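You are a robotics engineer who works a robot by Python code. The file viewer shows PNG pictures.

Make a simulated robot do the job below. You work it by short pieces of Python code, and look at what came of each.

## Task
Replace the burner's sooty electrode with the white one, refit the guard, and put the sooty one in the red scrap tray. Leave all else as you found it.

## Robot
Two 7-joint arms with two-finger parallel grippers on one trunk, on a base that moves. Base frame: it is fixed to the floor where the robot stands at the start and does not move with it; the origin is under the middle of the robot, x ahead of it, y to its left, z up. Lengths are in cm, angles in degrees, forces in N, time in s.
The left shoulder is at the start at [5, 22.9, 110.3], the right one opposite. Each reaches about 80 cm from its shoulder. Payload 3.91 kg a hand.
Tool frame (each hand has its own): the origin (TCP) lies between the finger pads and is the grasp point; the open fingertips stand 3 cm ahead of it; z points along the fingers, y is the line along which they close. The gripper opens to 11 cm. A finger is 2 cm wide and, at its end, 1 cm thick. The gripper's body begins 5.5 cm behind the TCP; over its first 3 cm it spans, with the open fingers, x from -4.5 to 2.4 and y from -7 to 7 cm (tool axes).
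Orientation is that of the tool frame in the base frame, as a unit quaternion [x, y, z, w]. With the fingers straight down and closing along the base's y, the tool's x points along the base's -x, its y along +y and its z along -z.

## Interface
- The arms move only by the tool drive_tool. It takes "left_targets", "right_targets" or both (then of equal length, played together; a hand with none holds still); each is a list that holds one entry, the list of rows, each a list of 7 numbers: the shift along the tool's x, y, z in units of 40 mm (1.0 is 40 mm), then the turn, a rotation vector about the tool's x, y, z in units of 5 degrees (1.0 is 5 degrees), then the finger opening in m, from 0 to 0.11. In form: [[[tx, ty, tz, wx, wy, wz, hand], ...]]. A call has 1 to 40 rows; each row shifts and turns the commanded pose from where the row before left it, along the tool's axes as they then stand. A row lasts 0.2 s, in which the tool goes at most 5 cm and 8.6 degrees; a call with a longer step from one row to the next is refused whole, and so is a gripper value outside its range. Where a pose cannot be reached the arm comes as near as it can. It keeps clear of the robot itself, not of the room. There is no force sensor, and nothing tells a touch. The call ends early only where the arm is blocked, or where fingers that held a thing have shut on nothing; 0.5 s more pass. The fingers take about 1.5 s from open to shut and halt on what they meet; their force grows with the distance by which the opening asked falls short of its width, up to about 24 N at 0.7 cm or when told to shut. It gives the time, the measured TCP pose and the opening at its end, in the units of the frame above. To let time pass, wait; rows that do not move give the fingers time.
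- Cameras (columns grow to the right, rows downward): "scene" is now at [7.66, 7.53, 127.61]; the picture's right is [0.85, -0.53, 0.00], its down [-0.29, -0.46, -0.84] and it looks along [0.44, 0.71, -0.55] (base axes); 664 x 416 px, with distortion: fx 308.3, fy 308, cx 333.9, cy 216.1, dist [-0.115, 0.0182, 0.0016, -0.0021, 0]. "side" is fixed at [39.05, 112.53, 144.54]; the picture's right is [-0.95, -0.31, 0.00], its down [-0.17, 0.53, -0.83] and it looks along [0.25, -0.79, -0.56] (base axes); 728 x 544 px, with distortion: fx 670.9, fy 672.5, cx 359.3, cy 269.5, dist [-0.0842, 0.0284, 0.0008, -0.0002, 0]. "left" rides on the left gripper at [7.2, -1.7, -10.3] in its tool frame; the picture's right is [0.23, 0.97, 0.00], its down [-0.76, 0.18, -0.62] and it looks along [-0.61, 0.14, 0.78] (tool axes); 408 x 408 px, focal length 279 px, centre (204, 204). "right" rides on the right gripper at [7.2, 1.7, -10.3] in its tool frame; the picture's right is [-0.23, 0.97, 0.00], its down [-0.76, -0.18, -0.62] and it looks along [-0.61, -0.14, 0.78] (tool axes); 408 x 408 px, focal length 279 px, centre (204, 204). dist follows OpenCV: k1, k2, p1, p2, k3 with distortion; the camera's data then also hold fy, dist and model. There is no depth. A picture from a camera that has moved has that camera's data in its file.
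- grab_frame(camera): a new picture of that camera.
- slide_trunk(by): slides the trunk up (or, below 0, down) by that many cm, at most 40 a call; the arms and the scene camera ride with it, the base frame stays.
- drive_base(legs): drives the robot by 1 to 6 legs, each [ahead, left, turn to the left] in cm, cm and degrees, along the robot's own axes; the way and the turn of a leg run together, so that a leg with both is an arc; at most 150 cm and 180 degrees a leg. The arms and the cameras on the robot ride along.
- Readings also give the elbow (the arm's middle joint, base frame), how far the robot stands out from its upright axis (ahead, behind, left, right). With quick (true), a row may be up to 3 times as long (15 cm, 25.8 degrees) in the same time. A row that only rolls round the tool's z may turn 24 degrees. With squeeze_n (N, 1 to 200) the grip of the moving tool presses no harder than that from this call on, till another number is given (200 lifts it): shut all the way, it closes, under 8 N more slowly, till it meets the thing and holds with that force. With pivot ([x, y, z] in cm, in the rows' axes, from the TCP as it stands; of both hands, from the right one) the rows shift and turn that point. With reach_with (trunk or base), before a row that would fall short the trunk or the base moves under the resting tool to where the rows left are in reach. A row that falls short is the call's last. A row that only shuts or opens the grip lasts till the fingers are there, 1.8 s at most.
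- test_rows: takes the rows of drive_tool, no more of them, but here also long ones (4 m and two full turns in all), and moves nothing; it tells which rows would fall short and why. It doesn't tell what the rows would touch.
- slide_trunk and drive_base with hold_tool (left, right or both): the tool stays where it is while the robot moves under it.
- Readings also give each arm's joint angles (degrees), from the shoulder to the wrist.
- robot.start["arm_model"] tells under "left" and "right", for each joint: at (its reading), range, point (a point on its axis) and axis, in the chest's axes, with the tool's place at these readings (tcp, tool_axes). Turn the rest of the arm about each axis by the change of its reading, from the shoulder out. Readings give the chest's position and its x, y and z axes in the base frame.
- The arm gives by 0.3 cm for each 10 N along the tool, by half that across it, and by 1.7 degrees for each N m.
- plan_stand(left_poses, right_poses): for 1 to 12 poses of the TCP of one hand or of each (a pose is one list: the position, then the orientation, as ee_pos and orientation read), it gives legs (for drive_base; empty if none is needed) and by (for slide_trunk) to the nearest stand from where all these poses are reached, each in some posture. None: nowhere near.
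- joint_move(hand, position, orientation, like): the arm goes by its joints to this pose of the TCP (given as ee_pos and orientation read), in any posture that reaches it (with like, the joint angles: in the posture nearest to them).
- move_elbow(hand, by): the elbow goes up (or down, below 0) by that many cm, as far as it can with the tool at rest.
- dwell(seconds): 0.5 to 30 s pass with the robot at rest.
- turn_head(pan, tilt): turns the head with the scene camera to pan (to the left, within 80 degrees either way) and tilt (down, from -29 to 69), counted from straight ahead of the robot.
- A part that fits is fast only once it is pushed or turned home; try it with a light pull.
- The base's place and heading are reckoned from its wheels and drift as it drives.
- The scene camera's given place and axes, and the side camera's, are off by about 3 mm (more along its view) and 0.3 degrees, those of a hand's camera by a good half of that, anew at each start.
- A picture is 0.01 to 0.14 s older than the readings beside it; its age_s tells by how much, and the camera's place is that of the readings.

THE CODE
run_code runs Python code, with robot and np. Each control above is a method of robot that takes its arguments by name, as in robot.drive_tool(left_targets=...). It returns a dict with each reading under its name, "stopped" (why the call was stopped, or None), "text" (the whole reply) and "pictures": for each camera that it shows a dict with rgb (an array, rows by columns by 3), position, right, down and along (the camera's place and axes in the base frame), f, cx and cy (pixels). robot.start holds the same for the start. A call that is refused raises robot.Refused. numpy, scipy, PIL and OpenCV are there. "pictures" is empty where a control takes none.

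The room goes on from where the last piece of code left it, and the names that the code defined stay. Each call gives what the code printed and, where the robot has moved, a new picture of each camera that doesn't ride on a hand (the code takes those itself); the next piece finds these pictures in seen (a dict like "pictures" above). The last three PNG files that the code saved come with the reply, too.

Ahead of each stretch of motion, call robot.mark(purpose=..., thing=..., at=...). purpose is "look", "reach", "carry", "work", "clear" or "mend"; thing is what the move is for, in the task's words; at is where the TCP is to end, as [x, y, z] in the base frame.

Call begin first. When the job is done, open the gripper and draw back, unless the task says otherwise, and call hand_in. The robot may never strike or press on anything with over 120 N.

Request:
begin()

```text
The code runs in /workdir/runs/start0.
t: 0.0
left_ee_pos: [36.6, 41.58, 109.83]
left_orientation: [0.001, 1.0, 0.001, -0.001]
left_grip_width: 11.0
left_joint angles: [-5.9, 115.5, 21.3, 103.2, 118.3, -97.3, 21.2]
left_elbow: [8.64, 50.56, 124.06]
right_ee_pos: [35.21, 0.88, 106.12]
right_orientation: [0.0, 1.0, 0.0, 0.0]
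right_grip_width: 10.99
right_joint angles: [97.9, 12.0, -70.5, 102.7, -77.2, 108.6, -85.8]
right_elbow: [35.17, -27.55, 115.35]
trunk travel left (down, up): [-32.3, 18.0]
robot x, y, heading: [-0.09, 0.11, -0.0]
stands out: [41.4, 29.5, 57.5, 33.2]
chest position: [0.1, 0.0, 110.39]
chest axes: [[1.0, 0.0, 0.0], [0.0, 1.0, 0.0], [0.0, 0.0, 1.0]]
head pan, tilt: [57.9, 33.3]
at 0 s; pictures: scene, side
```

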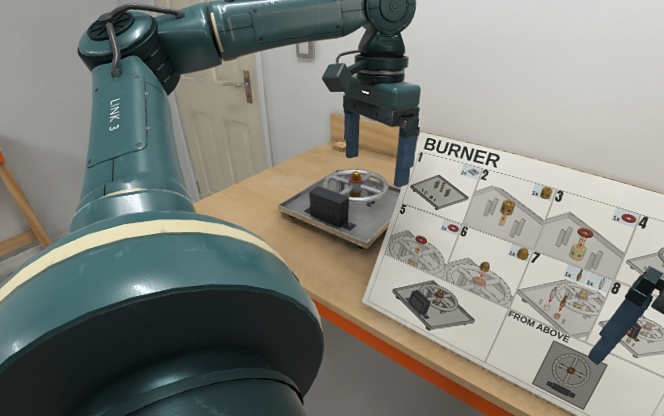

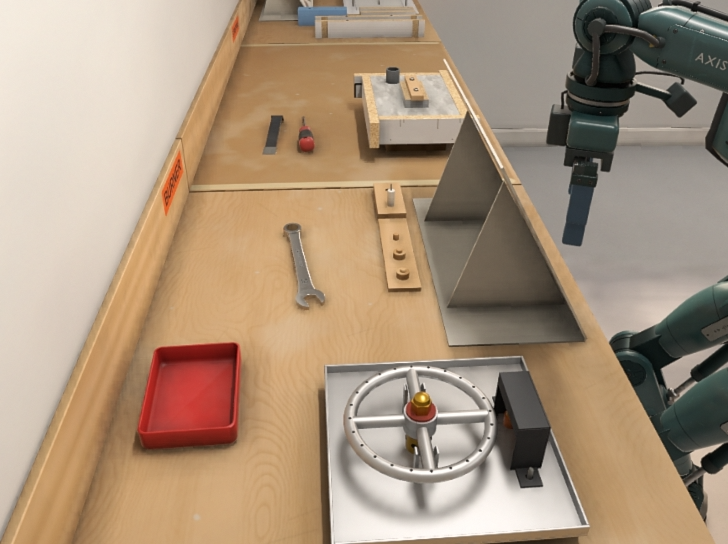

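```python
from PIL import Image
import cv2
print(robot.start.keys())
print(robot.start['arm_model'])
P={}
for c in ['scene','side','left','right']:
    r=robot.grab_frame(camera=c)
    P[c]=r['pictures'][c]
    print(c,{k:v for k,v in P[c].items() if k!='rgb'})
def save(p,name,box=None,s=1):
    im=Image.fromarray(p['rgb'] if isinstance(p,dict) else p)
    if box: im=im.crop(box)
    im=im.resize((int(im.width*s),int(im.height*s)),Image.LANCZOS)
    im.save(name)
save(P['scene'],'a.png',(350,120,664,416),4)
save(P['left'],'b.png',None,2)
save(P['right'],'c.png',None,2)
```

```text
dict_keys(['stopped', 'text', 't', 'left_ee_pos', 'left_orientation', 'left_grip_width', 'left_joint angles', 'left_elbow', 'right_ee_pos', 'right_orientation', 'right_grip_width', 'right_joint angles', 'right_elbow', 'trunk travel left (down, up)', 'robot x, y, heading', 'stands out', 'chest position', 'chest axes', 'head pan, tilt', 'pictures', 'arm_model'])
{'left': {'at': [-5.86, 115.5, 21.32, 103.16, 118.26, -97.33, 21.19], 'range': [[-66.0, 170.0], [-23.0, 147.0], [-147.0, 147.0], [2.0, 144.0], [-164.0, 164.0], [-115.0, 115.0], [-172.0, 172.0]], 'point': [[5.0, 16.46, 0.0], [5.0, 22.9, 0.0], [5.41, 31.29, 3.98], [8.28, 50.57, 13.74], [17.69, 48.82, 15.9], [36.56, 41.52, 18.51], [36.56, 41.52, 13.01]], 'axis': [[0.0, -1.0, 0.0], [0.9948, 0.0, -0.1021], [-0.044, -0.9026, -0.4282], [0.2757, 0.401, -0.8736], [-0.925, 0.3579, -0.1277], [-0.3608, -0.9326, -0.0001], [-0.0001, -0.0001, 1.0]], 'slides': [False, False, False, False, False, False, False], 'tcp': [36.56, 41.52, -0.49], 'tool_axes': [[-1.0, -0.0007, -0.0001], [-0.0007, 1.0, 0.0001], [0.0001, 0.0001, -1.0]]}, 'right': {'at': [97.89, 12.0, -70.53, 102.72, -77.21, 108.58, -85.84], 'range': [[-66.0, 170.0], [-23.0, 147.0], [-147.0, 147.0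], [2.0, 144.0], [-164.0, 164.0], [-115.0, 115.0], [-172.0, 172.0]], 'point': [[5.0, -16.46, 0.0], [5.0, -22.9, 0.0], [14.01, -24.83, 1.25], [35.33, -27.5, 4.87], [36.63, -18.42, 8.35], [35.23, 0.86, 14.85], [35.23, 0.86, 9.35]], 'axis': [[0.0, -1.0, 0.0], [0.1372, 0.0, -0.9905], [0.9689, -0.2079, 0.1342], [-0.198, -0.326, 0.9244], [-0.0686, 0.9454, 0.3187], [-0.9974, -0.0725, 0.0003], [-0.0003, 0.0001, -1.0]], 'slides': [False, False, False, False, False, False, False], 'tcp': [35.22, 0.86, -4.15], 'tool_axes': [[-1.0, 0.0001, 0.0003], [0.0001, 1.0, 0.0001], [-0.0003, 0.0001, -1.0]]}}
scene {'position': array([  7.66,   7.53, 127.61]), 'right': array([ 0.8472, -0.5313,  0.    ]), 'down': array([-0.2915, -0.4648, -0.836 ]), 'along': array([ 0.4442,  0.7083, -0.5487]), 'f': 308.3, 'cx': 333.9, 'cy': 216.1, 'fy': 308.0, 'dist': array([-0.115 ,  0.0182,  0.0016, -0.0021,  0.    ]), 'model': 'radial', 'age_s': 0.044}
side {'position': array([ 39.05, 112.53, 144.54]), 'right': array([-0.9518, -0.3066,  0.    ]), 'down': array([-0.1716,  0.5326, -0.8288]), 'along': array([ 0.2541, -0.7889, -0.5595]), 'f': 670.9, 'cx': 359.3, 'cy': 269.5, 'fy': 672.5, 'dist': array([-0.0842,  0.0284,  0.0008, -0.0002,  0.    ]), 'model': 'radial', 'age_s': 0.085}
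left {'position': array([ 29.22,  39.94, 120.09]), 'right': array([-2.297e-01,  9.733e-01,  2.000e-04]), 'down': array([0.7607, 0.1794, 0.6238]), 'along': array([ 0.6071,  0.1435, -0.7816]), 'f': 278.6, 'cx': 204.0, 'cy': 204.0, 'age_s': 0.042}
right {'position': array([ 28.02,   2.55, 116.56]), 'right': array([ 2.280e-01,  9.736e-01, -3.000e-04]), 'down': array([ 0.7616, -0.1782,  0.6231]), 'along': array([ 0.6067, -0.1423, -0.7821]), 'f': 278.6, 'cx': 204.0, 'cy': 204.0, 'age_s': 0.049}
at 0 s; pictures: a.png, b.png, c.png
```

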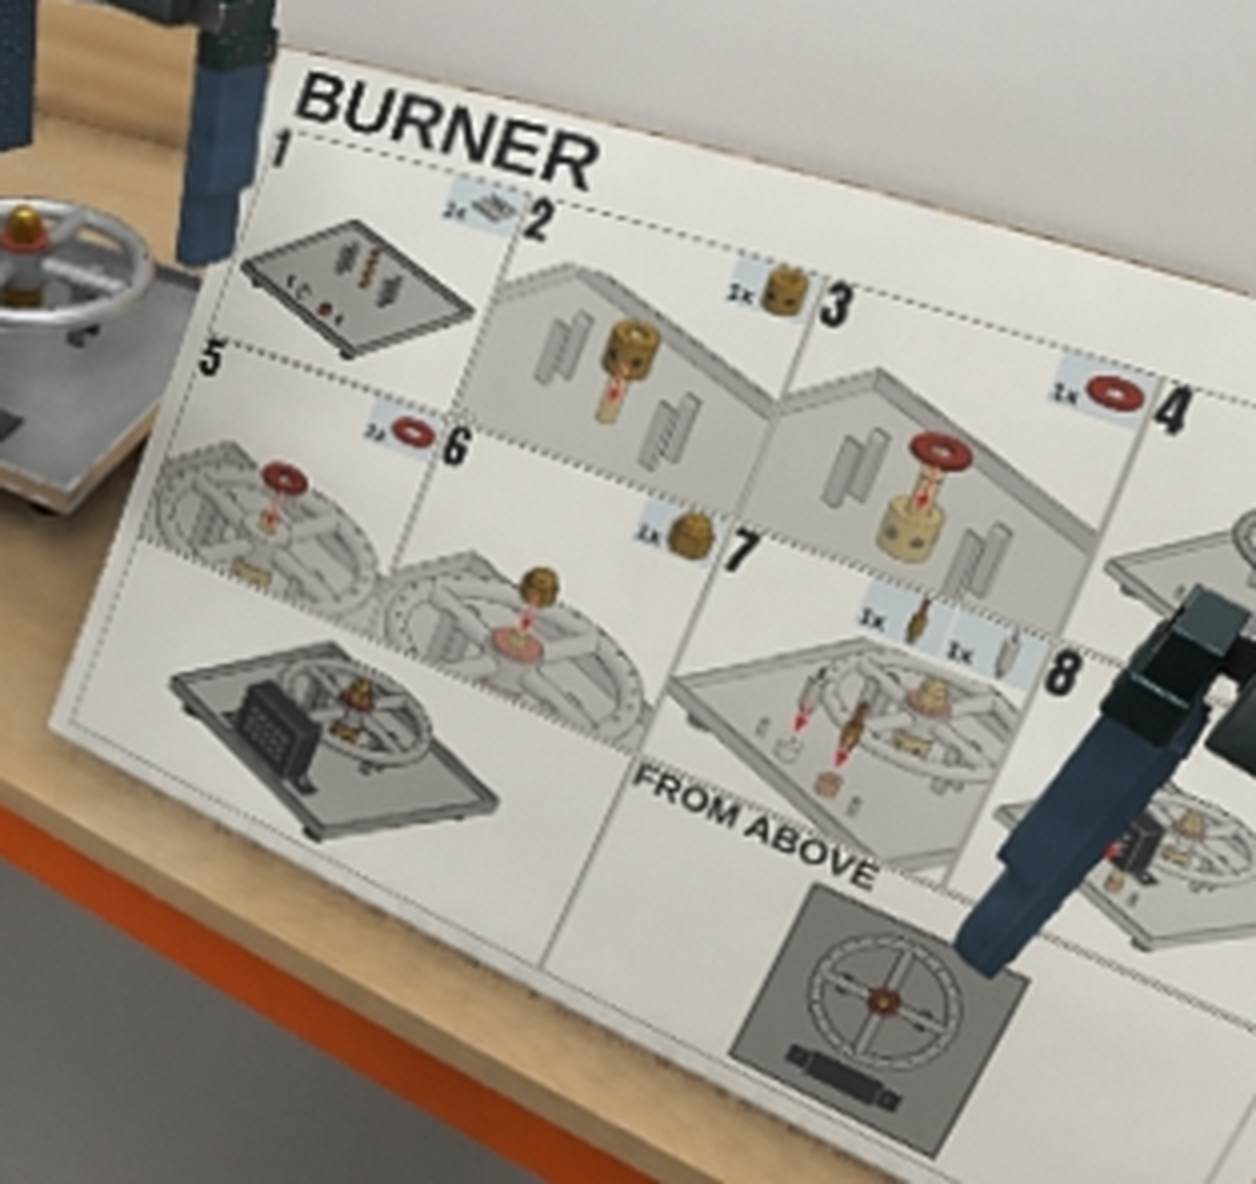

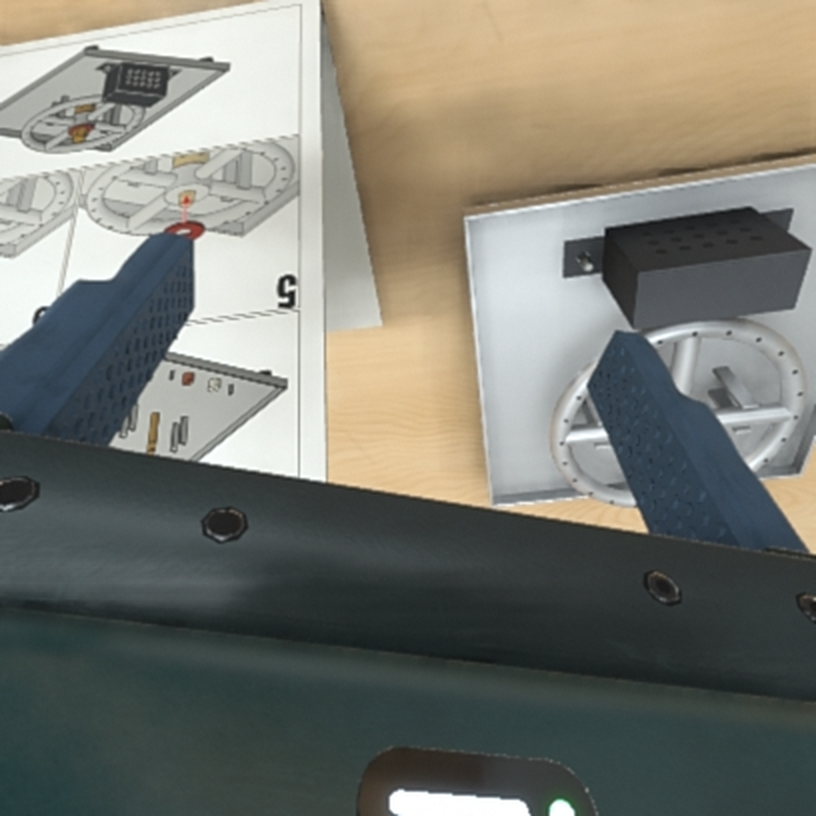

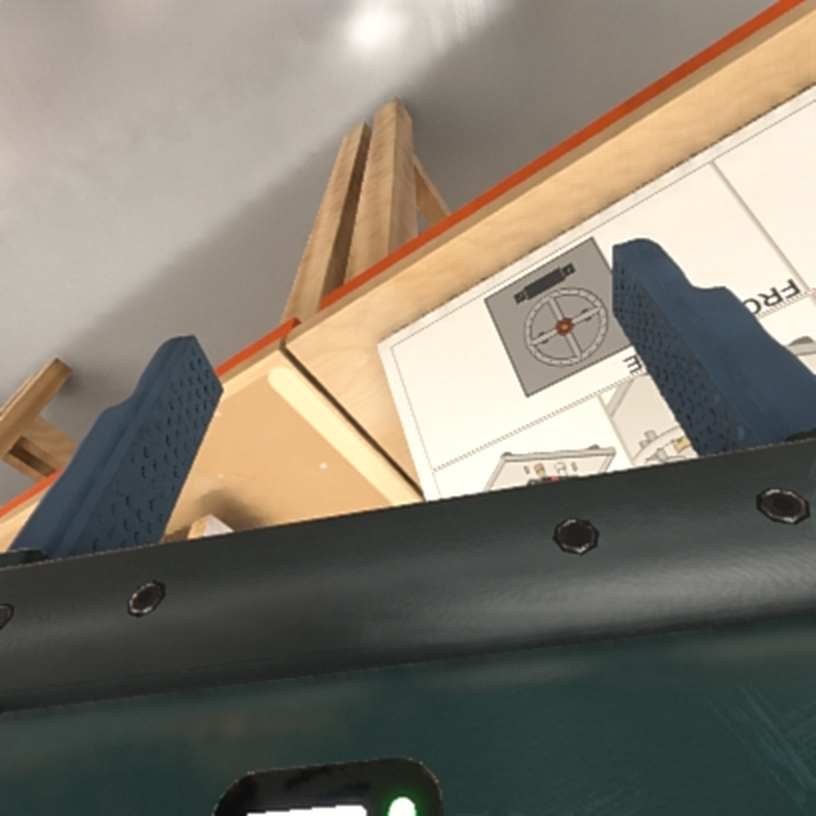

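```python
save(P['side'],'a.png',(310,330,610,544),4)
save(P['side'],'b.png',(340,160,460,310),8)
save(P['scene'],'c.png',(260,150,420,270),7)
```

```text
at 0 s; pictures: a.png, b.png, c.png
```

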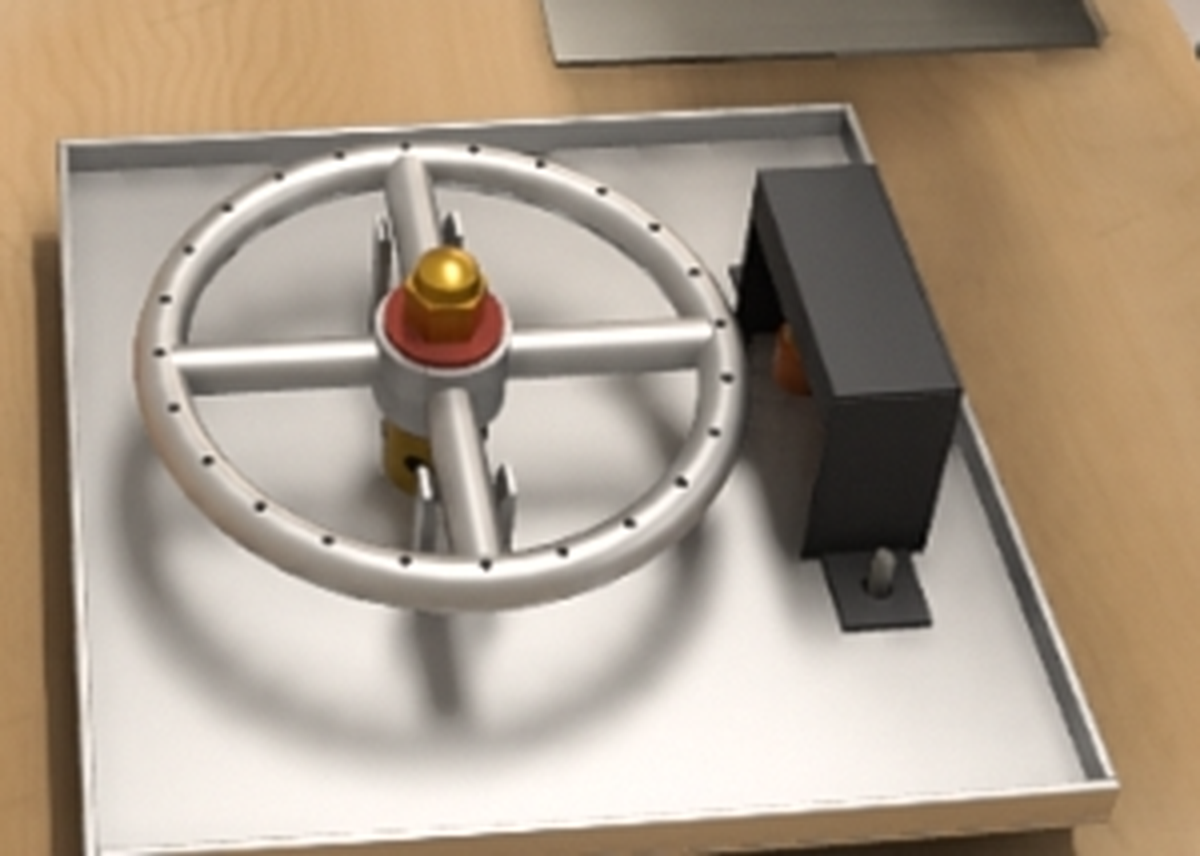

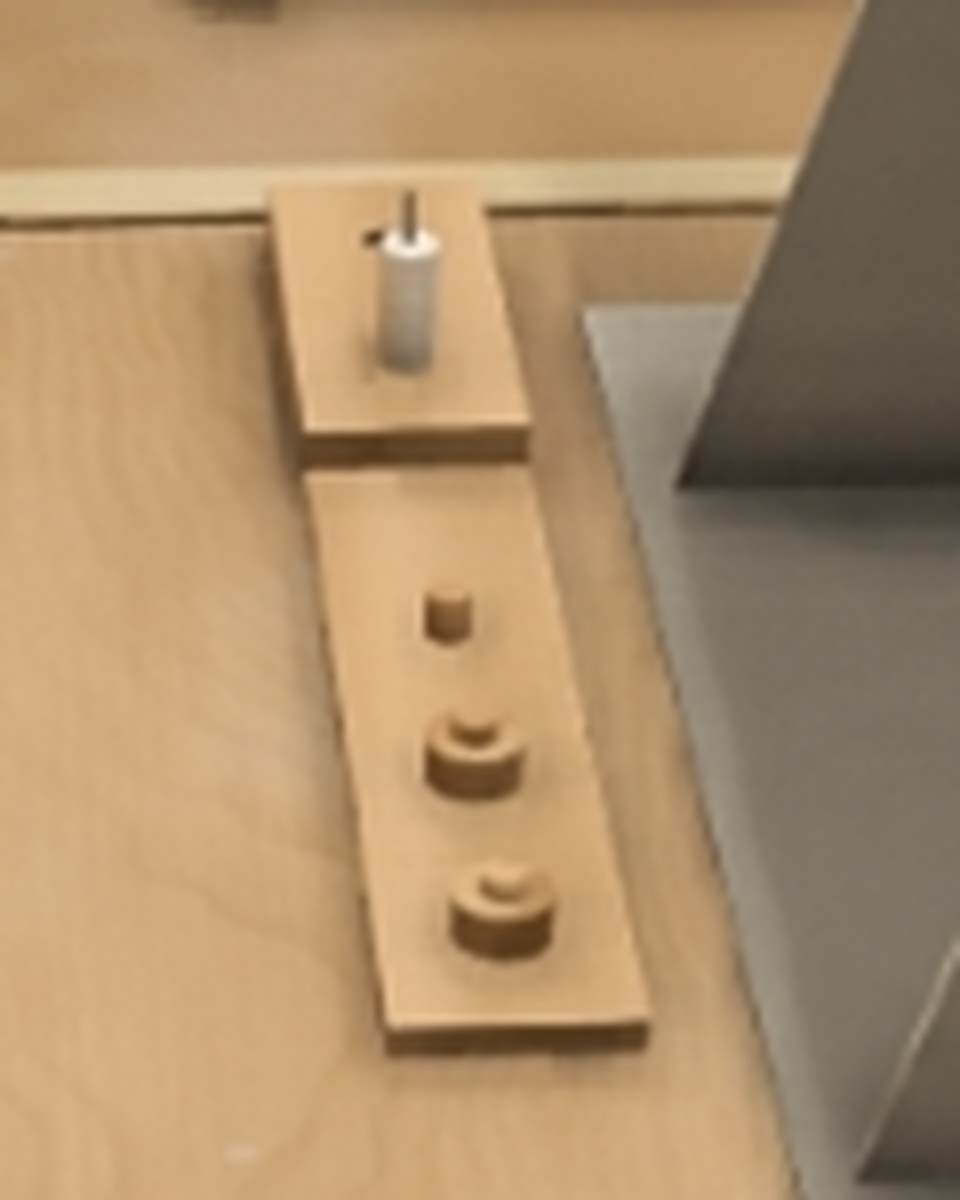

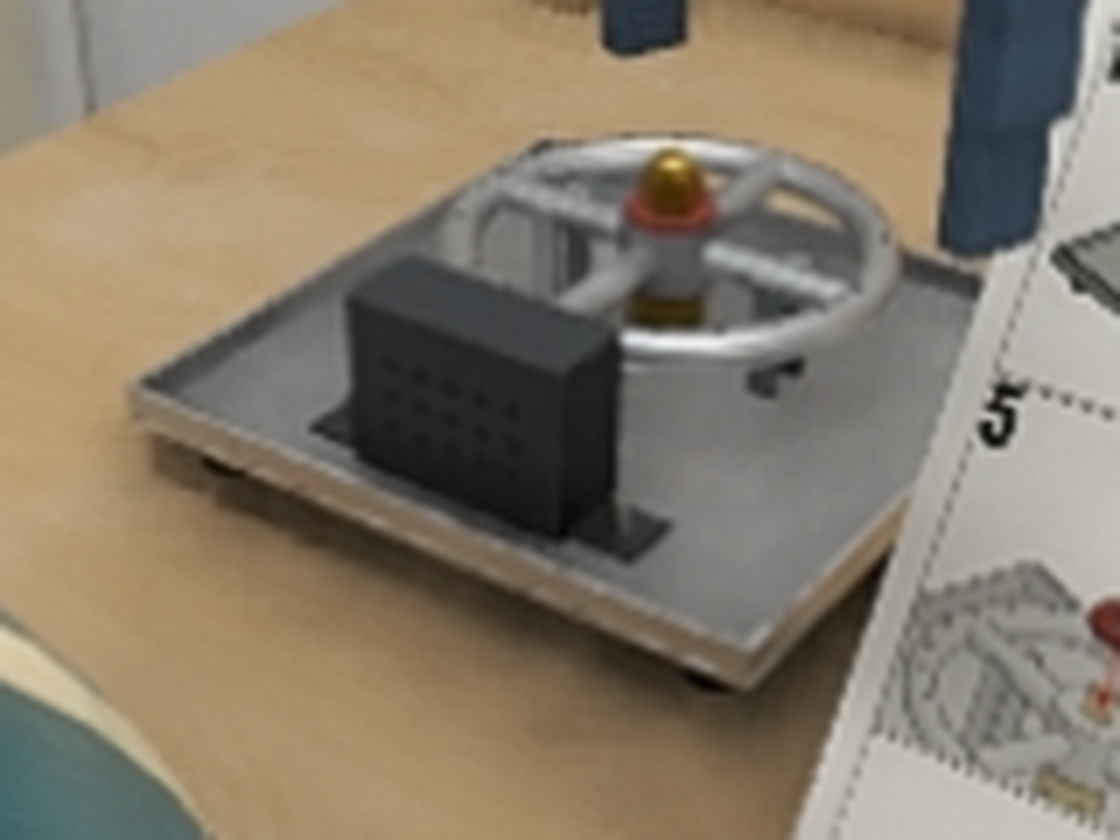

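```python
from scipy.spatial.transform import Rotation as Rot
from scipy.optimize import least_squares
np.set_printoptions(precision=2,suppress=True,linewidth=150)
def K(p): return np.array([[p['f'],0,p['cx']],[0,p.get('fy',p['f']),p['cy']],[0,0,1.]])
def D(p): return np.array(p.get('dist',np.zeros(5)),float)
def Rc(p): return np.array([p['right'],p['down'],p['along']])
def ray(p,uv):
    n=cv2.undistortPointsIter(np.array([[uv]],float),K(p),D(p),None,None,(3,100,1e-10))[0,0]
    d=Rc(p).T@np.array([n[0],n[1],1]); return np.array(p['position'],float),d/np.linalg.norm(d)
def proj(p,X):
    X=np.atleast_2d(np.array(X,float)); c=(X-p['position'])@Rc(p).T
    return cv2.projectPoints(c,np.zeros(3),np.zeros(3),K(p),D(p))[0][:,0]
def onz(p,uv,z):
    o,d=ray(p,uv); return o+d*(z-o[2])/d[2]
def tri(obs):
    A=np.zeros((3,3));b=np.zeros(3)
    for p,uv in obs:
        o,d=ray(p,uv);M=np.eye(3)-np.outer(d,d);A+=M;b+=M@o
    X=np.linalg.solve(A,b)
    return X,[np.round(proj(p,X)[0]-uv,1) for p,uv in obs]
def Z(x,y,box,s): return np.array([box[0]+x/s-0.5,box[1]+y/s-0.5])
sd=lambda x,y:(P['side'],Z(x,y,(310,330),4))
sc=lambda x,y:(P['scene'],Z(x,y,(260,150),7))
lf=lambda x,y:(P['left'],Z(x,y,(0,0),2))
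for n,o in dict(RF=[sd(873,165),sc(565,377),lf(637,262)],RB=[sd(758,172),sc(618,330),lf(636,330)],LF=[sd(961,388),sc(348,296),lf(811,246)],LB=[sd(832,393),sc(408,256),lf(794,308)],
   nut=[sd(447,277),sc(672,175)],panRF=[sd(850,103),sc(748,650),lf(465,214)],panLF=[sd(1117,783),sc(130,385)],panRB=[sd(58,141),lf(492,505)],
   flLF=[sd(931,626),sc(308,428),lf(793,209)],flRF=[sc(632,562),lf(564,240)],flRB=[sc(674,524),lf(563,277),sd(729,266)]).items():
    print(n,*tri(o))
```

```text
RF [38.17 54.01 93.83] [array([-0.1, -2.2]), array([-0.9,  2.1]), array([1.9, 3.3])]
RB [41.32 55.57 94.01] [array([-1.3, -1.8]), array([-0.2,  1. ]), array([ 2. , -0.1])]
LF [35.19 61.91 93.9 ] [array([-1.1, -1.9]), array([-0.1,  1.6]), array([3.6, 1.1])]
LB [38.26 63.2  93.99] [array([-0.6, -1.4]), array([0.4, 1.3]), array([3.5, 0.6])]
nut [48.43 62.88 94.72] [array([-1.3, -1.4]), array([-0.7,  0.4])]
panRF [39.19 45.67 88.81] [array([-1. , -1.7]), array([-0.6,  1. ]), array([1.2, 0.5])]
panLF [30.04 69.01 88.97] [array([-1.3, -0.8]), array([-0.5,  0.1])]
panRB [62.18 54.89 88.55] [array([0.1, 0.1]), array([-0. ,  0.1])]
flLF [34.77 64.46 87.74] [array([-1.5, -1.7]), array([0.2, 1.2]), array([ 3.5, -0.1])]
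flRF [39.41 51.67 88.44] [array([-0.,  0.]), array([0., 0.])]
flRB [41.83 52.99 87.88] [array([-0.5,  1.2]), array([1.7, 0.5]), array([-1.3, -2.1])]
at 0 s; pictures: none, as the robot has not moved
```

```python
print(tri([sd(556,62),lf(381,324)]))
print(tri([sd(1100,44),(P['scene'],Z(50,725,(350,120),4))]))
print('board top left',tri([(P['side'],(511,183)),(P['scene'],Z(280,45,(350,120),4))]))
for z in (85,):
  for n,uv in dict(tray_bl=(143,447),tray_br=(236,441),blk=(404,293),wrench1=(311,300),wrench2=(292,229),boardback=(413,198),divL=(190,191),divR=(520,185),edge=(705,540),back=(165,240)).items():
    print(n,onz(P['side'],uv,z))
s2=lambda x,y:Z(x,y,(340,160),8)
for z in (86,87,88): print(z,onz(P['side'],s2(406,360),z))
save(P['side'],'a.png',None,2)
save(P['scene'],'b.png',None,2)
```

```text
(array([48.96, 42.64, 85.37]), [array([-0.8, -0.8]), array([ 0.5, -0.9])])
(array([31.28, 36.18, 85.49]), [array([-1.2, -0.8]), array([-1. ,  0.4])])
board top left (array([ 44.41,  41.74, 111.29]), [array([ -5.7, -11. ]), array([-6.4,  6.1])])
tray_bl [78.63 70.89 85.  ]
tray_br [68.82 66.64 85.  ]
blk [57.73 32.53 85.  ]
wrench1 [70.45 38.48 85.  ]
wrench2 [81.12 20.19 85.  ]
boardback [63.82  2.58 85.  ]
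divL [105.54  12.84  85.  ]
divR [45.12 -9.29 85.  ]
edge [17.71 64.36 85.  ]
back [100.46  30.19  85.  ]
86 [66.74  8.15 86.  ]
87 [66.27  9.93 87.  ]
88 [65.8  11.72 88.  ]
at 0 s; pictures: a.png, b.png
```

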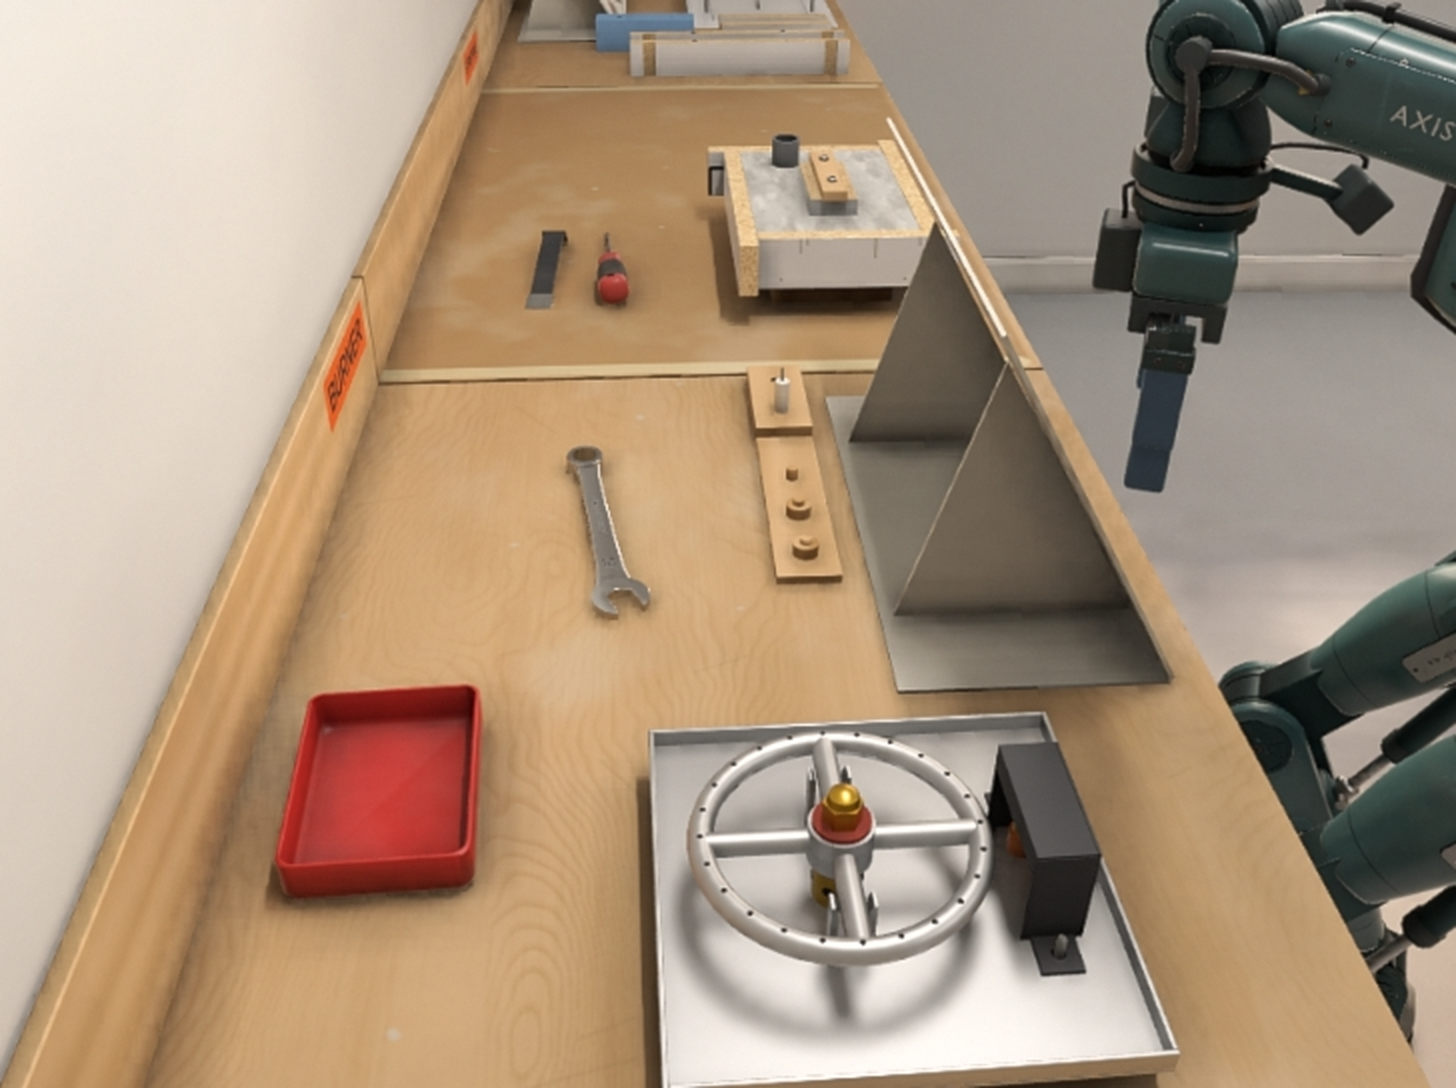

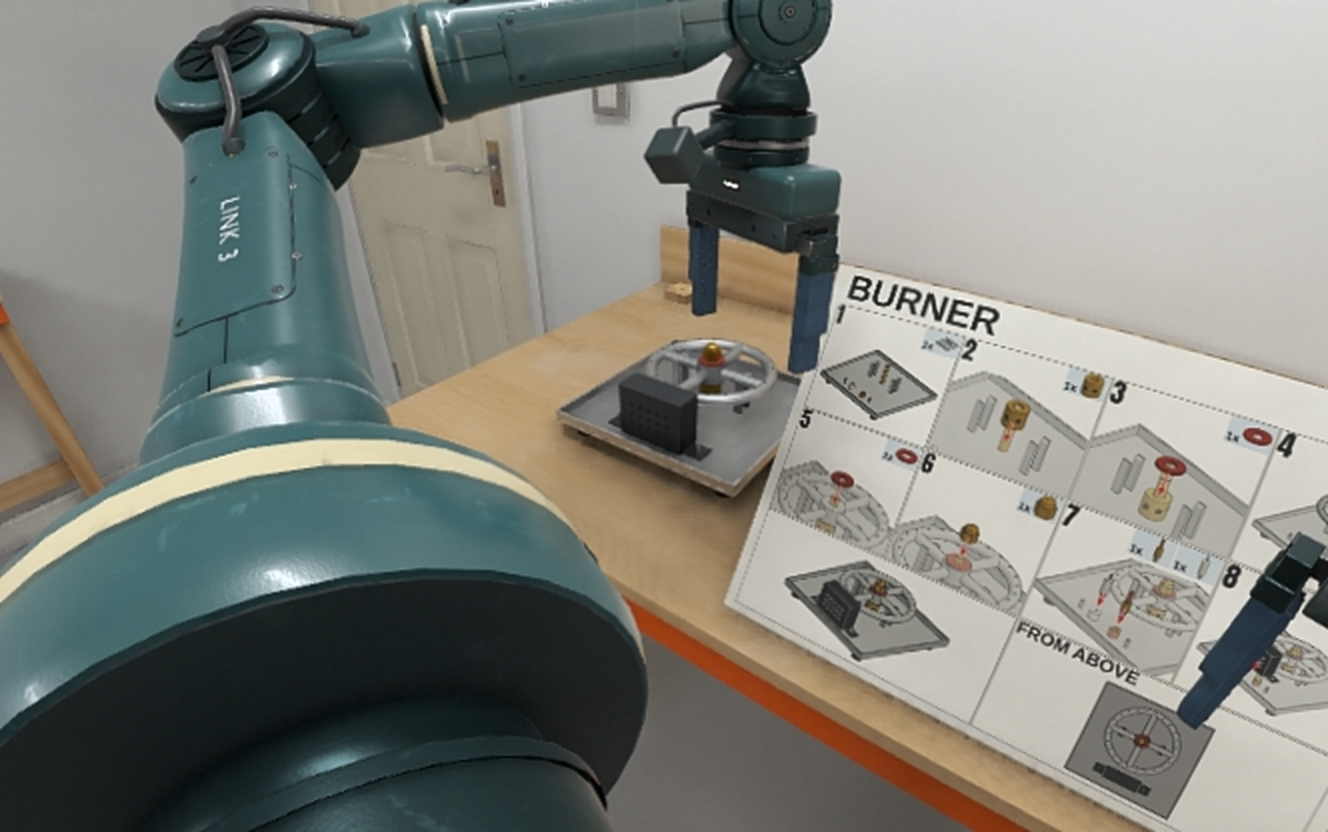

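```python
TH=np.radians(20.4)
Rb=Rot.from_euler('z',TH).as_matrix()
toB=lambda X:np.array(X)@Rb
frB=lambda X:Rb@np.array(X,float)
s1=lambda x,y:Z(x,y,(0,0),2)
X,e=tri([(P['side'],s1(1005,337)),(P['scene'],Z(280,45,(350,120),4))]);print('top left',X,toB(X),e)
zt=X[2]
print('top right',toB(onz(P['side'],s1(889,120),zt)))
for n,uv in dict(g1=(895,613),g2=(850,440),plBL=(898,691),plFL=(1170,683),plBR=(826,397),tr1=(285,895),tr2=(472,884),e1=(1410,1080),e2=(1040,370),e3=(880,85),wall=(380,382),wall2=(130,1060)).items(): print(n,toB(onz(P['side'],s1(*uv),85.3)))
for n,uv in dict(t1=(278,858),t2=(474,850),t3=(478,686),t4=(312,696)).items(): print(n,toB(onz(P['side'],s1(*uv),88.3)))
rt=lambda x,y:Z(x,y,(0,0),2)
for n,uv in dict(boardFR=(379,342),edge=(285,333),edge2=(800,8)).items(): print(n,toB(onz(P['right'],rt(*uv),85.3)))
for n,uv in dict(leg=(385,100),leg2=(355,125)).items(): print(n,toB(onz(P['right'],rt(*uv),0)))
for n,uv in dict(a=(386,1053),b=(648,1047)).items(): print(n,toB(onz(P['side'],s2(*uv),85.2)))
for n,uv in dict(a=(386,1027),b=(650,1019),c=(305,472),d=(527,464)).items(): print(n,toB(onz(P['side'],s2(*uv),85.9)))
for z in (87,87.3,87.6):
  for n,uv in dict(a=(303,432),b=(529,424),c=(270,188),d=(478,182),el=(406,360),hole=(380,237)).items(): print(z,n,toB(onz(P['side'],s2(*uv),z)))
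```

```text
top left [ 45.09  41.49 111.98] [ 56.72  23.17 111.98] [array([-1.6, -3.3]), array([-1.8,  1.9])]
top right [ 57.03 -17.26 111.98]
g1 [59.53 14.27 85.3 ]
g2 [ 59.65 -11.12  85.3 ]
plBL [60.65 22.96 85.3 ]
plFL [41.75 23.07 85.3 ]
plBR [ 60.89 -19.27  85.3 ]
tr1 [98.41 39.3  85.3 ]
tr2 [87.73 38.82 85.3 ]
e1 [39.24 54.28 85.3 ]
e2 [ 39.28 -24.06  85.3 ]
e3 [  40.15 -125.88   85.3 ]
wall [103.39 -24.38  85.3 ]
wall2 [104.08  50.09  85.3 ]
t1 [98.25 39.25 88.3 ]
t2 [87.27 39.01 88.3 ]
t3 [88.49 24.77 88.3 ]
t4 [99.14 25.35 88.3 ]
boardFR [ 42.14 -19.69  85.3 ]
edge [ 38.22 -24.37  85.3 ]
edge2 [38.28  6.62 85.3 ]
leg [ 40.98 -21.94   0.  ]
leg2 [ 41.28 -29.12   0.  ]
a [67.89 10.05 85.2 ]
b [62.92 10.08 85.2 ]
a [67.92 10.18 85.9 ]
b [62.93 10.15 85.9 ]
c [ 68.03 -10.78  85.9 ]
d [ 63.11 -10.92  85.9 ]
87 a [ 68.1  -10.61  87.  ]
87 b [ 63.12 -10.76  87.  ]
87 c [ 68.09 -22.42  87.  ]
87 d [ 63.13 -22.52  87.  ]
87 el [ 65.58 -13.79  87.  ]
87 hole [ 65.69 -19.78  87.  ]
87.3 a [ 68.14 -10.08  87.3 ]
87.3 b [ 63.19 -10.22  87.3 ]
87.3 c [ 68.13 -21.82  87.3 ]
87.3 d [ 63.2  -21.93  87.3 ]
87.3 el [ 65.63 -13.24  87.3 ]
87.3 hole [ 65.74 -19.2   87.3 ]
87.6 a [68.18 -9.54 87.6 ]
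87.6 b [63.26 -9.69 87.6 ]
87.6 c [ 68.17 -21.22  87.6 ]
87.6 d [ 63.26 -21.33  87.6 ]
87.6 el [ 65.68 -12.69  87.6 ]
87.6 hole [ 65.79 -18.62  87.6 ]
at 0 s; pictures: none, as the robot has not moved
```

```python
def onplane(p,uv,n,c):
    o,d=ray(p,uv);n=np.array(n,float);return o+d*(c-o@n)/(d@n)
vb=Rb[:,1];ub=Rb[:,0]
print(toB(onplane(P['side'],s1(1005,337),vb,23)),toB(onplane(P['side'],s1(889,120),vb,-19.4)),toB(onplane(P['side'],s1(1005,362),vb,14.3)),toB(onplane(P['side'],s1(935,224),vb,-11.1)))
for y in (0,5,10): print('knee',onplane(P['side'],s1(1265,745),[0,1,0],y),onplane(P['side'],s1(1222,700),[0,1,0],y),onplane(P['side'],s1(1450,570),[0,1,0],y))
print('wheel',onz(P['side'],s1(1405,1010),5))
def ori(yaw,tilt=0):
    # yaw in bench axes; tilt>0: fingers lean away from the camera side
    return Rot.from_euler('z',TH+np.radians(yaw))*Rot.from_euler('y',-np.radians(tilt))*Rot.from_quat([0,1,0,0])
def pose(B,yaw,tilt=0): return list(map(float,frB(B)))+list(map(float,ori(yaw,tilt).as_quat()))
for kw in [dict(right_poses=[pose([65.6,-13.7,91],60),pose([65.6,-13.7,115],60)]),
           dict(left_poses=[pose([56.3,41.7,93],0),pose([46,45,91],0)]),
           dict(left_poses=[pose([56.3,41.7,93],0),pose([46,45,91],0),pose([92,32,91],-20,45)],right_poses=[pose([56.3,43,92],0),pose([46,45,91],0)])]:
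    print(robot.plan_stand(**kw)['text'])
save(P['side'],'a.png',(560,250,728,544),4)
```

```text
[ 56.44  23.   111.49] [ 56.66 -19.4  111.34] [ 53.78  14.3  105.52] [ 53.76 -11.1  105.29]
knee [16.72  0.   51.66] [21.99  0.   56.34] [ 5.75  0.   75.89]
knee [17.71  5.   55.79] [22.75  5.   60.26] [ 7.23  5.   78.94]
knee [18.7  10.   59.91] [23.51 10.   64.18] [ 8.71 10.   81.99]
wheel [-11.15 -10.93   5.  ]
legs: [[15.0, 7.5, 0.0], [0.0, 0.0, 15.0]]
by: 10.0
legs: []
by: 0.0
legs: [[7.5, 37.5, 0.0], [0.0, 0.0, 15.0]]
by: -10.0
at 0 s; pictures: scene, side, a.png
```

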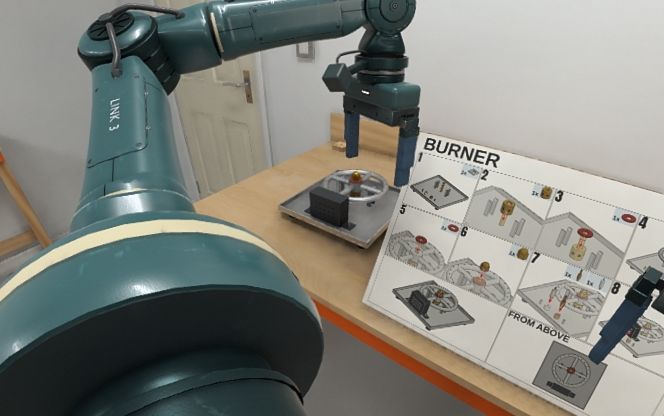

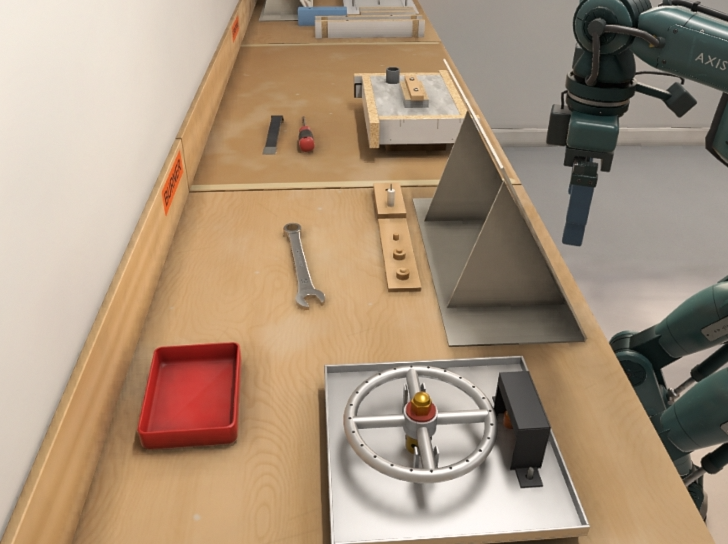

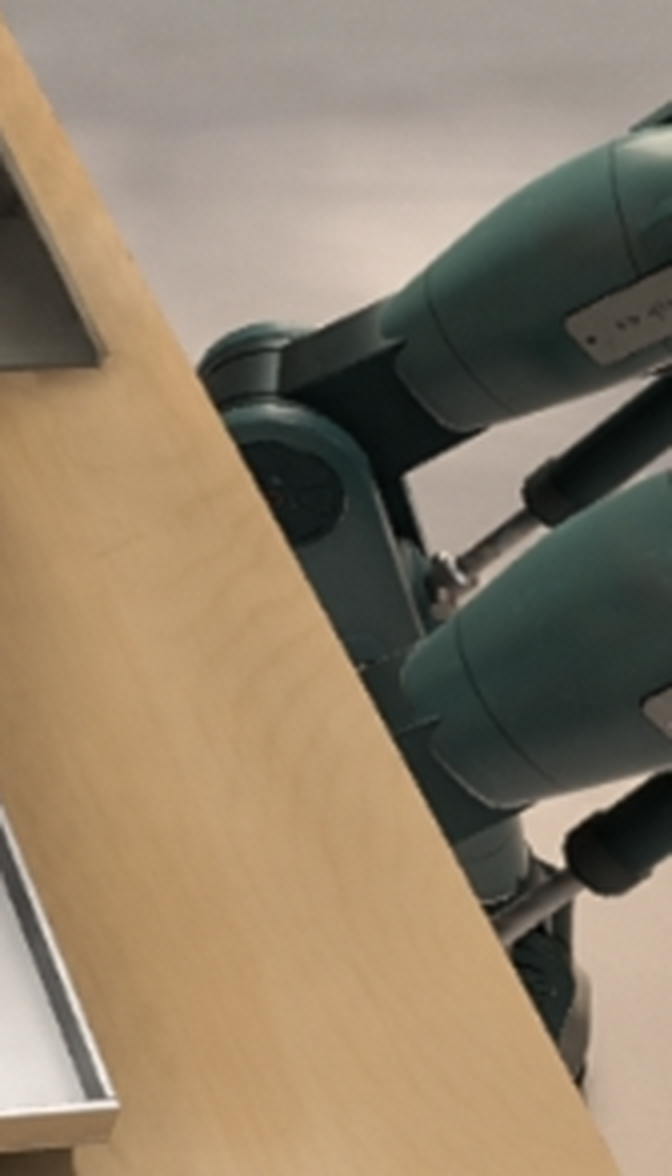

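```python
from scipy.spatial.transform import Slerp
S=dict(robot.start)
def upd(r):
    for k,v in r.items():
        if k not in('pictures','text'): S[k]=v
    return r
def cur(h): return np.array(S[h+'_ee_pos'],float),Rot.from_quat(S[h+'_orientation'])
def path(h,wps,step=3.2,astep=6.5,blend=4.0,start=None,n=None):
    # wps: list of (bench pos, Rot); corners are rounded; eased speed
    p0,r0=start or cur(h)
    ps=[p0]+[frB(w[0]) for w in wps]; rs=[r0]+[w[1] for w in wps]
    L=[max(np.linalg.norm(ps[i+1]-ps[i])/step,np.degrees((rs[i].inv()*rs[i+1]).magnitude())/astep,1e-4) for i in range(len(wps))]
    T=np.r_[0,np.cumsum(L)]; ps=np.array(ps); sl=Slerp(T,Rot.concatenate(rs))
    lin=lambda t:np.array([np.interp(t,T,ps[:,k]) for k in range(3)])
    def pos(t):
        for i in range(1,len(T)-1):
            b=min(blend/step,L[i-1]/2,L[i]/2)
            if b>0 and abs(t-T[i])<b:
                s=(t-T[i]+b)/(2*b); return (1-s)**2*lin(T[i]-b)+2*s*(1-s)*ps[i]+s*s*lin(T[i]+b)
        return lin(t)
    n=n or int(np.ceil(T[-1]))+2
    w=np.minimum(1,np.minimum(np.arange(n)+1,n-np.arange(n))/3.); ts=np.minimum(np.cumsum(w)/w.sum()*T[-1],T[-1])
    return [(p0,r0)]+[(pos(t),sl(t)) for t in ts]
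def rows(pp,g0,g1=None):
    g1=g0 if g1 is None else g1; out=[]; n=len(pp)-1
    for i in range(n):
        (a,ra),(b,rb)=pp[i],pp[i+1]
        out.append([float(x) for x in np.r_[ra.inv().apply(b-a)/4,np.degrees((ra.inv()*rb).as_rotvec())/5,(g0+(g1-g0)*min(1,(i+1)/max(1,0.7*n)))/100]])
    return out
G={'left':11.,'right':11.}
def rep(h):
    p,r=cur(h); e=(Rot.from_euler('z',-TH)*r*Rot.from_quat([0,1,0,0]).inv()).as_euler('ZYX',degrees=True)
    print(h,'B',toB(p),'yaw,-tilt,roll',e,'grip',S[h+'_grip_width'],'q',S[h+'_joint angles'],'elbowB',toB(S[h+'_elbow']),'stopped',S.get('stopped'),'t',S['t'])
def go(h,wps,g=None,test=False,sq=None,**kw):
    rw=rows(path(h,wps,**kw),G[h],g)
    if test: print(len(rw),robot.test_rows(**{h+'_targets':[rw]})['text']); return
    ex={} if sq is None else dict(squeeze_n=sq)
    r=upd(robot.drive_tool(**{h+'_targets':[rw]},**ex))
    if g is not None: G[h]=g
    rep(h); return r
def grip(h,g,sq=None):
    ex={} if sq is None else dict(squeeze_n=sq)
    r=upd(robot.drive_tool(**{h+'_targets':[[[0,0,0,0,0,0,g/100]]]},**ex)); G[h]=g; rep(h); return r
def snap(c):
    r=robot.grab_frame(camera=c); return r['pictures'][c]
def mark(pu,th,B): robot.mark(purpose=pu,thing=th,at=[float(x) for x in frB(B)])
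AM=robot.start['arm_model']
def fk(h,q):
    m=AM[h];R=np.eye(3);t=np.zeros(3);pts=[]
    for i in range(7):
        p=np.array(m['point'][i]);a=np.array(m['axis'][i]);a=a/np.linalg.norm(a)
        pts.append(R@p+t)
        Ri=Rot.from_rotvec(a*np.radians(q[i]-m['at'][i])).as_matrix()
        t=t+R@(p-Ri@p);R=R@Ri
    return R@np.array(m['tcp'])+t,R@np.array(m['tool_axes']).T,np.array(pts)
print(toB(np.mean([[38.17,54.01,93.83],[41.32,55.57,94.01],[35.19,61.91,93.9],[38.26,63.2,93.99]],0)))
W=[([52,37,107],ori(-6)),([56.3,41.7,100],ori(1.1))]
go('left',W,test=True)
go('left',W+[([56.3,41.7,93.5],ori(1.1)),([56.3,41.7,102],ori(1.1)),([45.8,44,102],ori(1.1)),([45.8,44,91],ori(1.1))],test=True)
```

```text
[56.29 41.67 93.93]
9 every row is in reach
21 every row is in reach
at 0 s; pictures: scene, side
```

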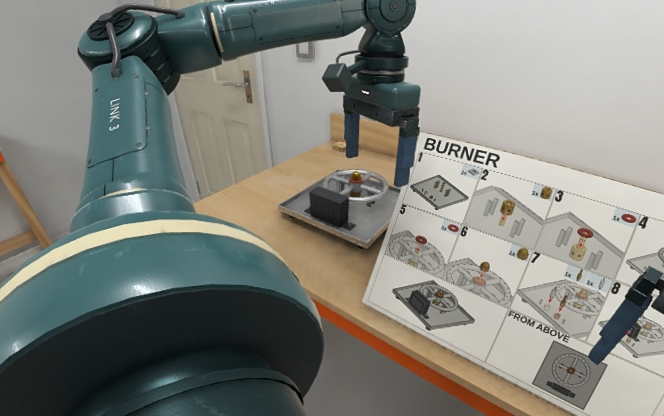

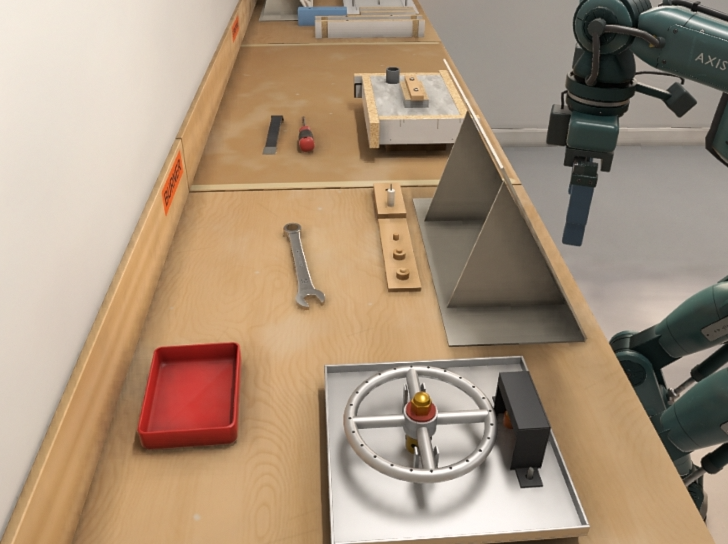

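```python
mark('reach','guard',[56.3,41.7,93.5])
go('left',W)
L1=snap('left');S1=snap('side');C1=snap('scene')
save(L1,'a.png',(60,40,360,290),4)
```

```text
left B [56.31 41.82 99.94] yaw,-tilt,roll [ 1.03  0.04 -0.23] grip 11.0 q [-12.6, 104.8, 11.1, 78.9, 104.7, -90.9, 13.6] elbowB [ 26.28  46.37 117.73] stopped None t 2.2
at 2 s; pictures: scene, side, a.png
```

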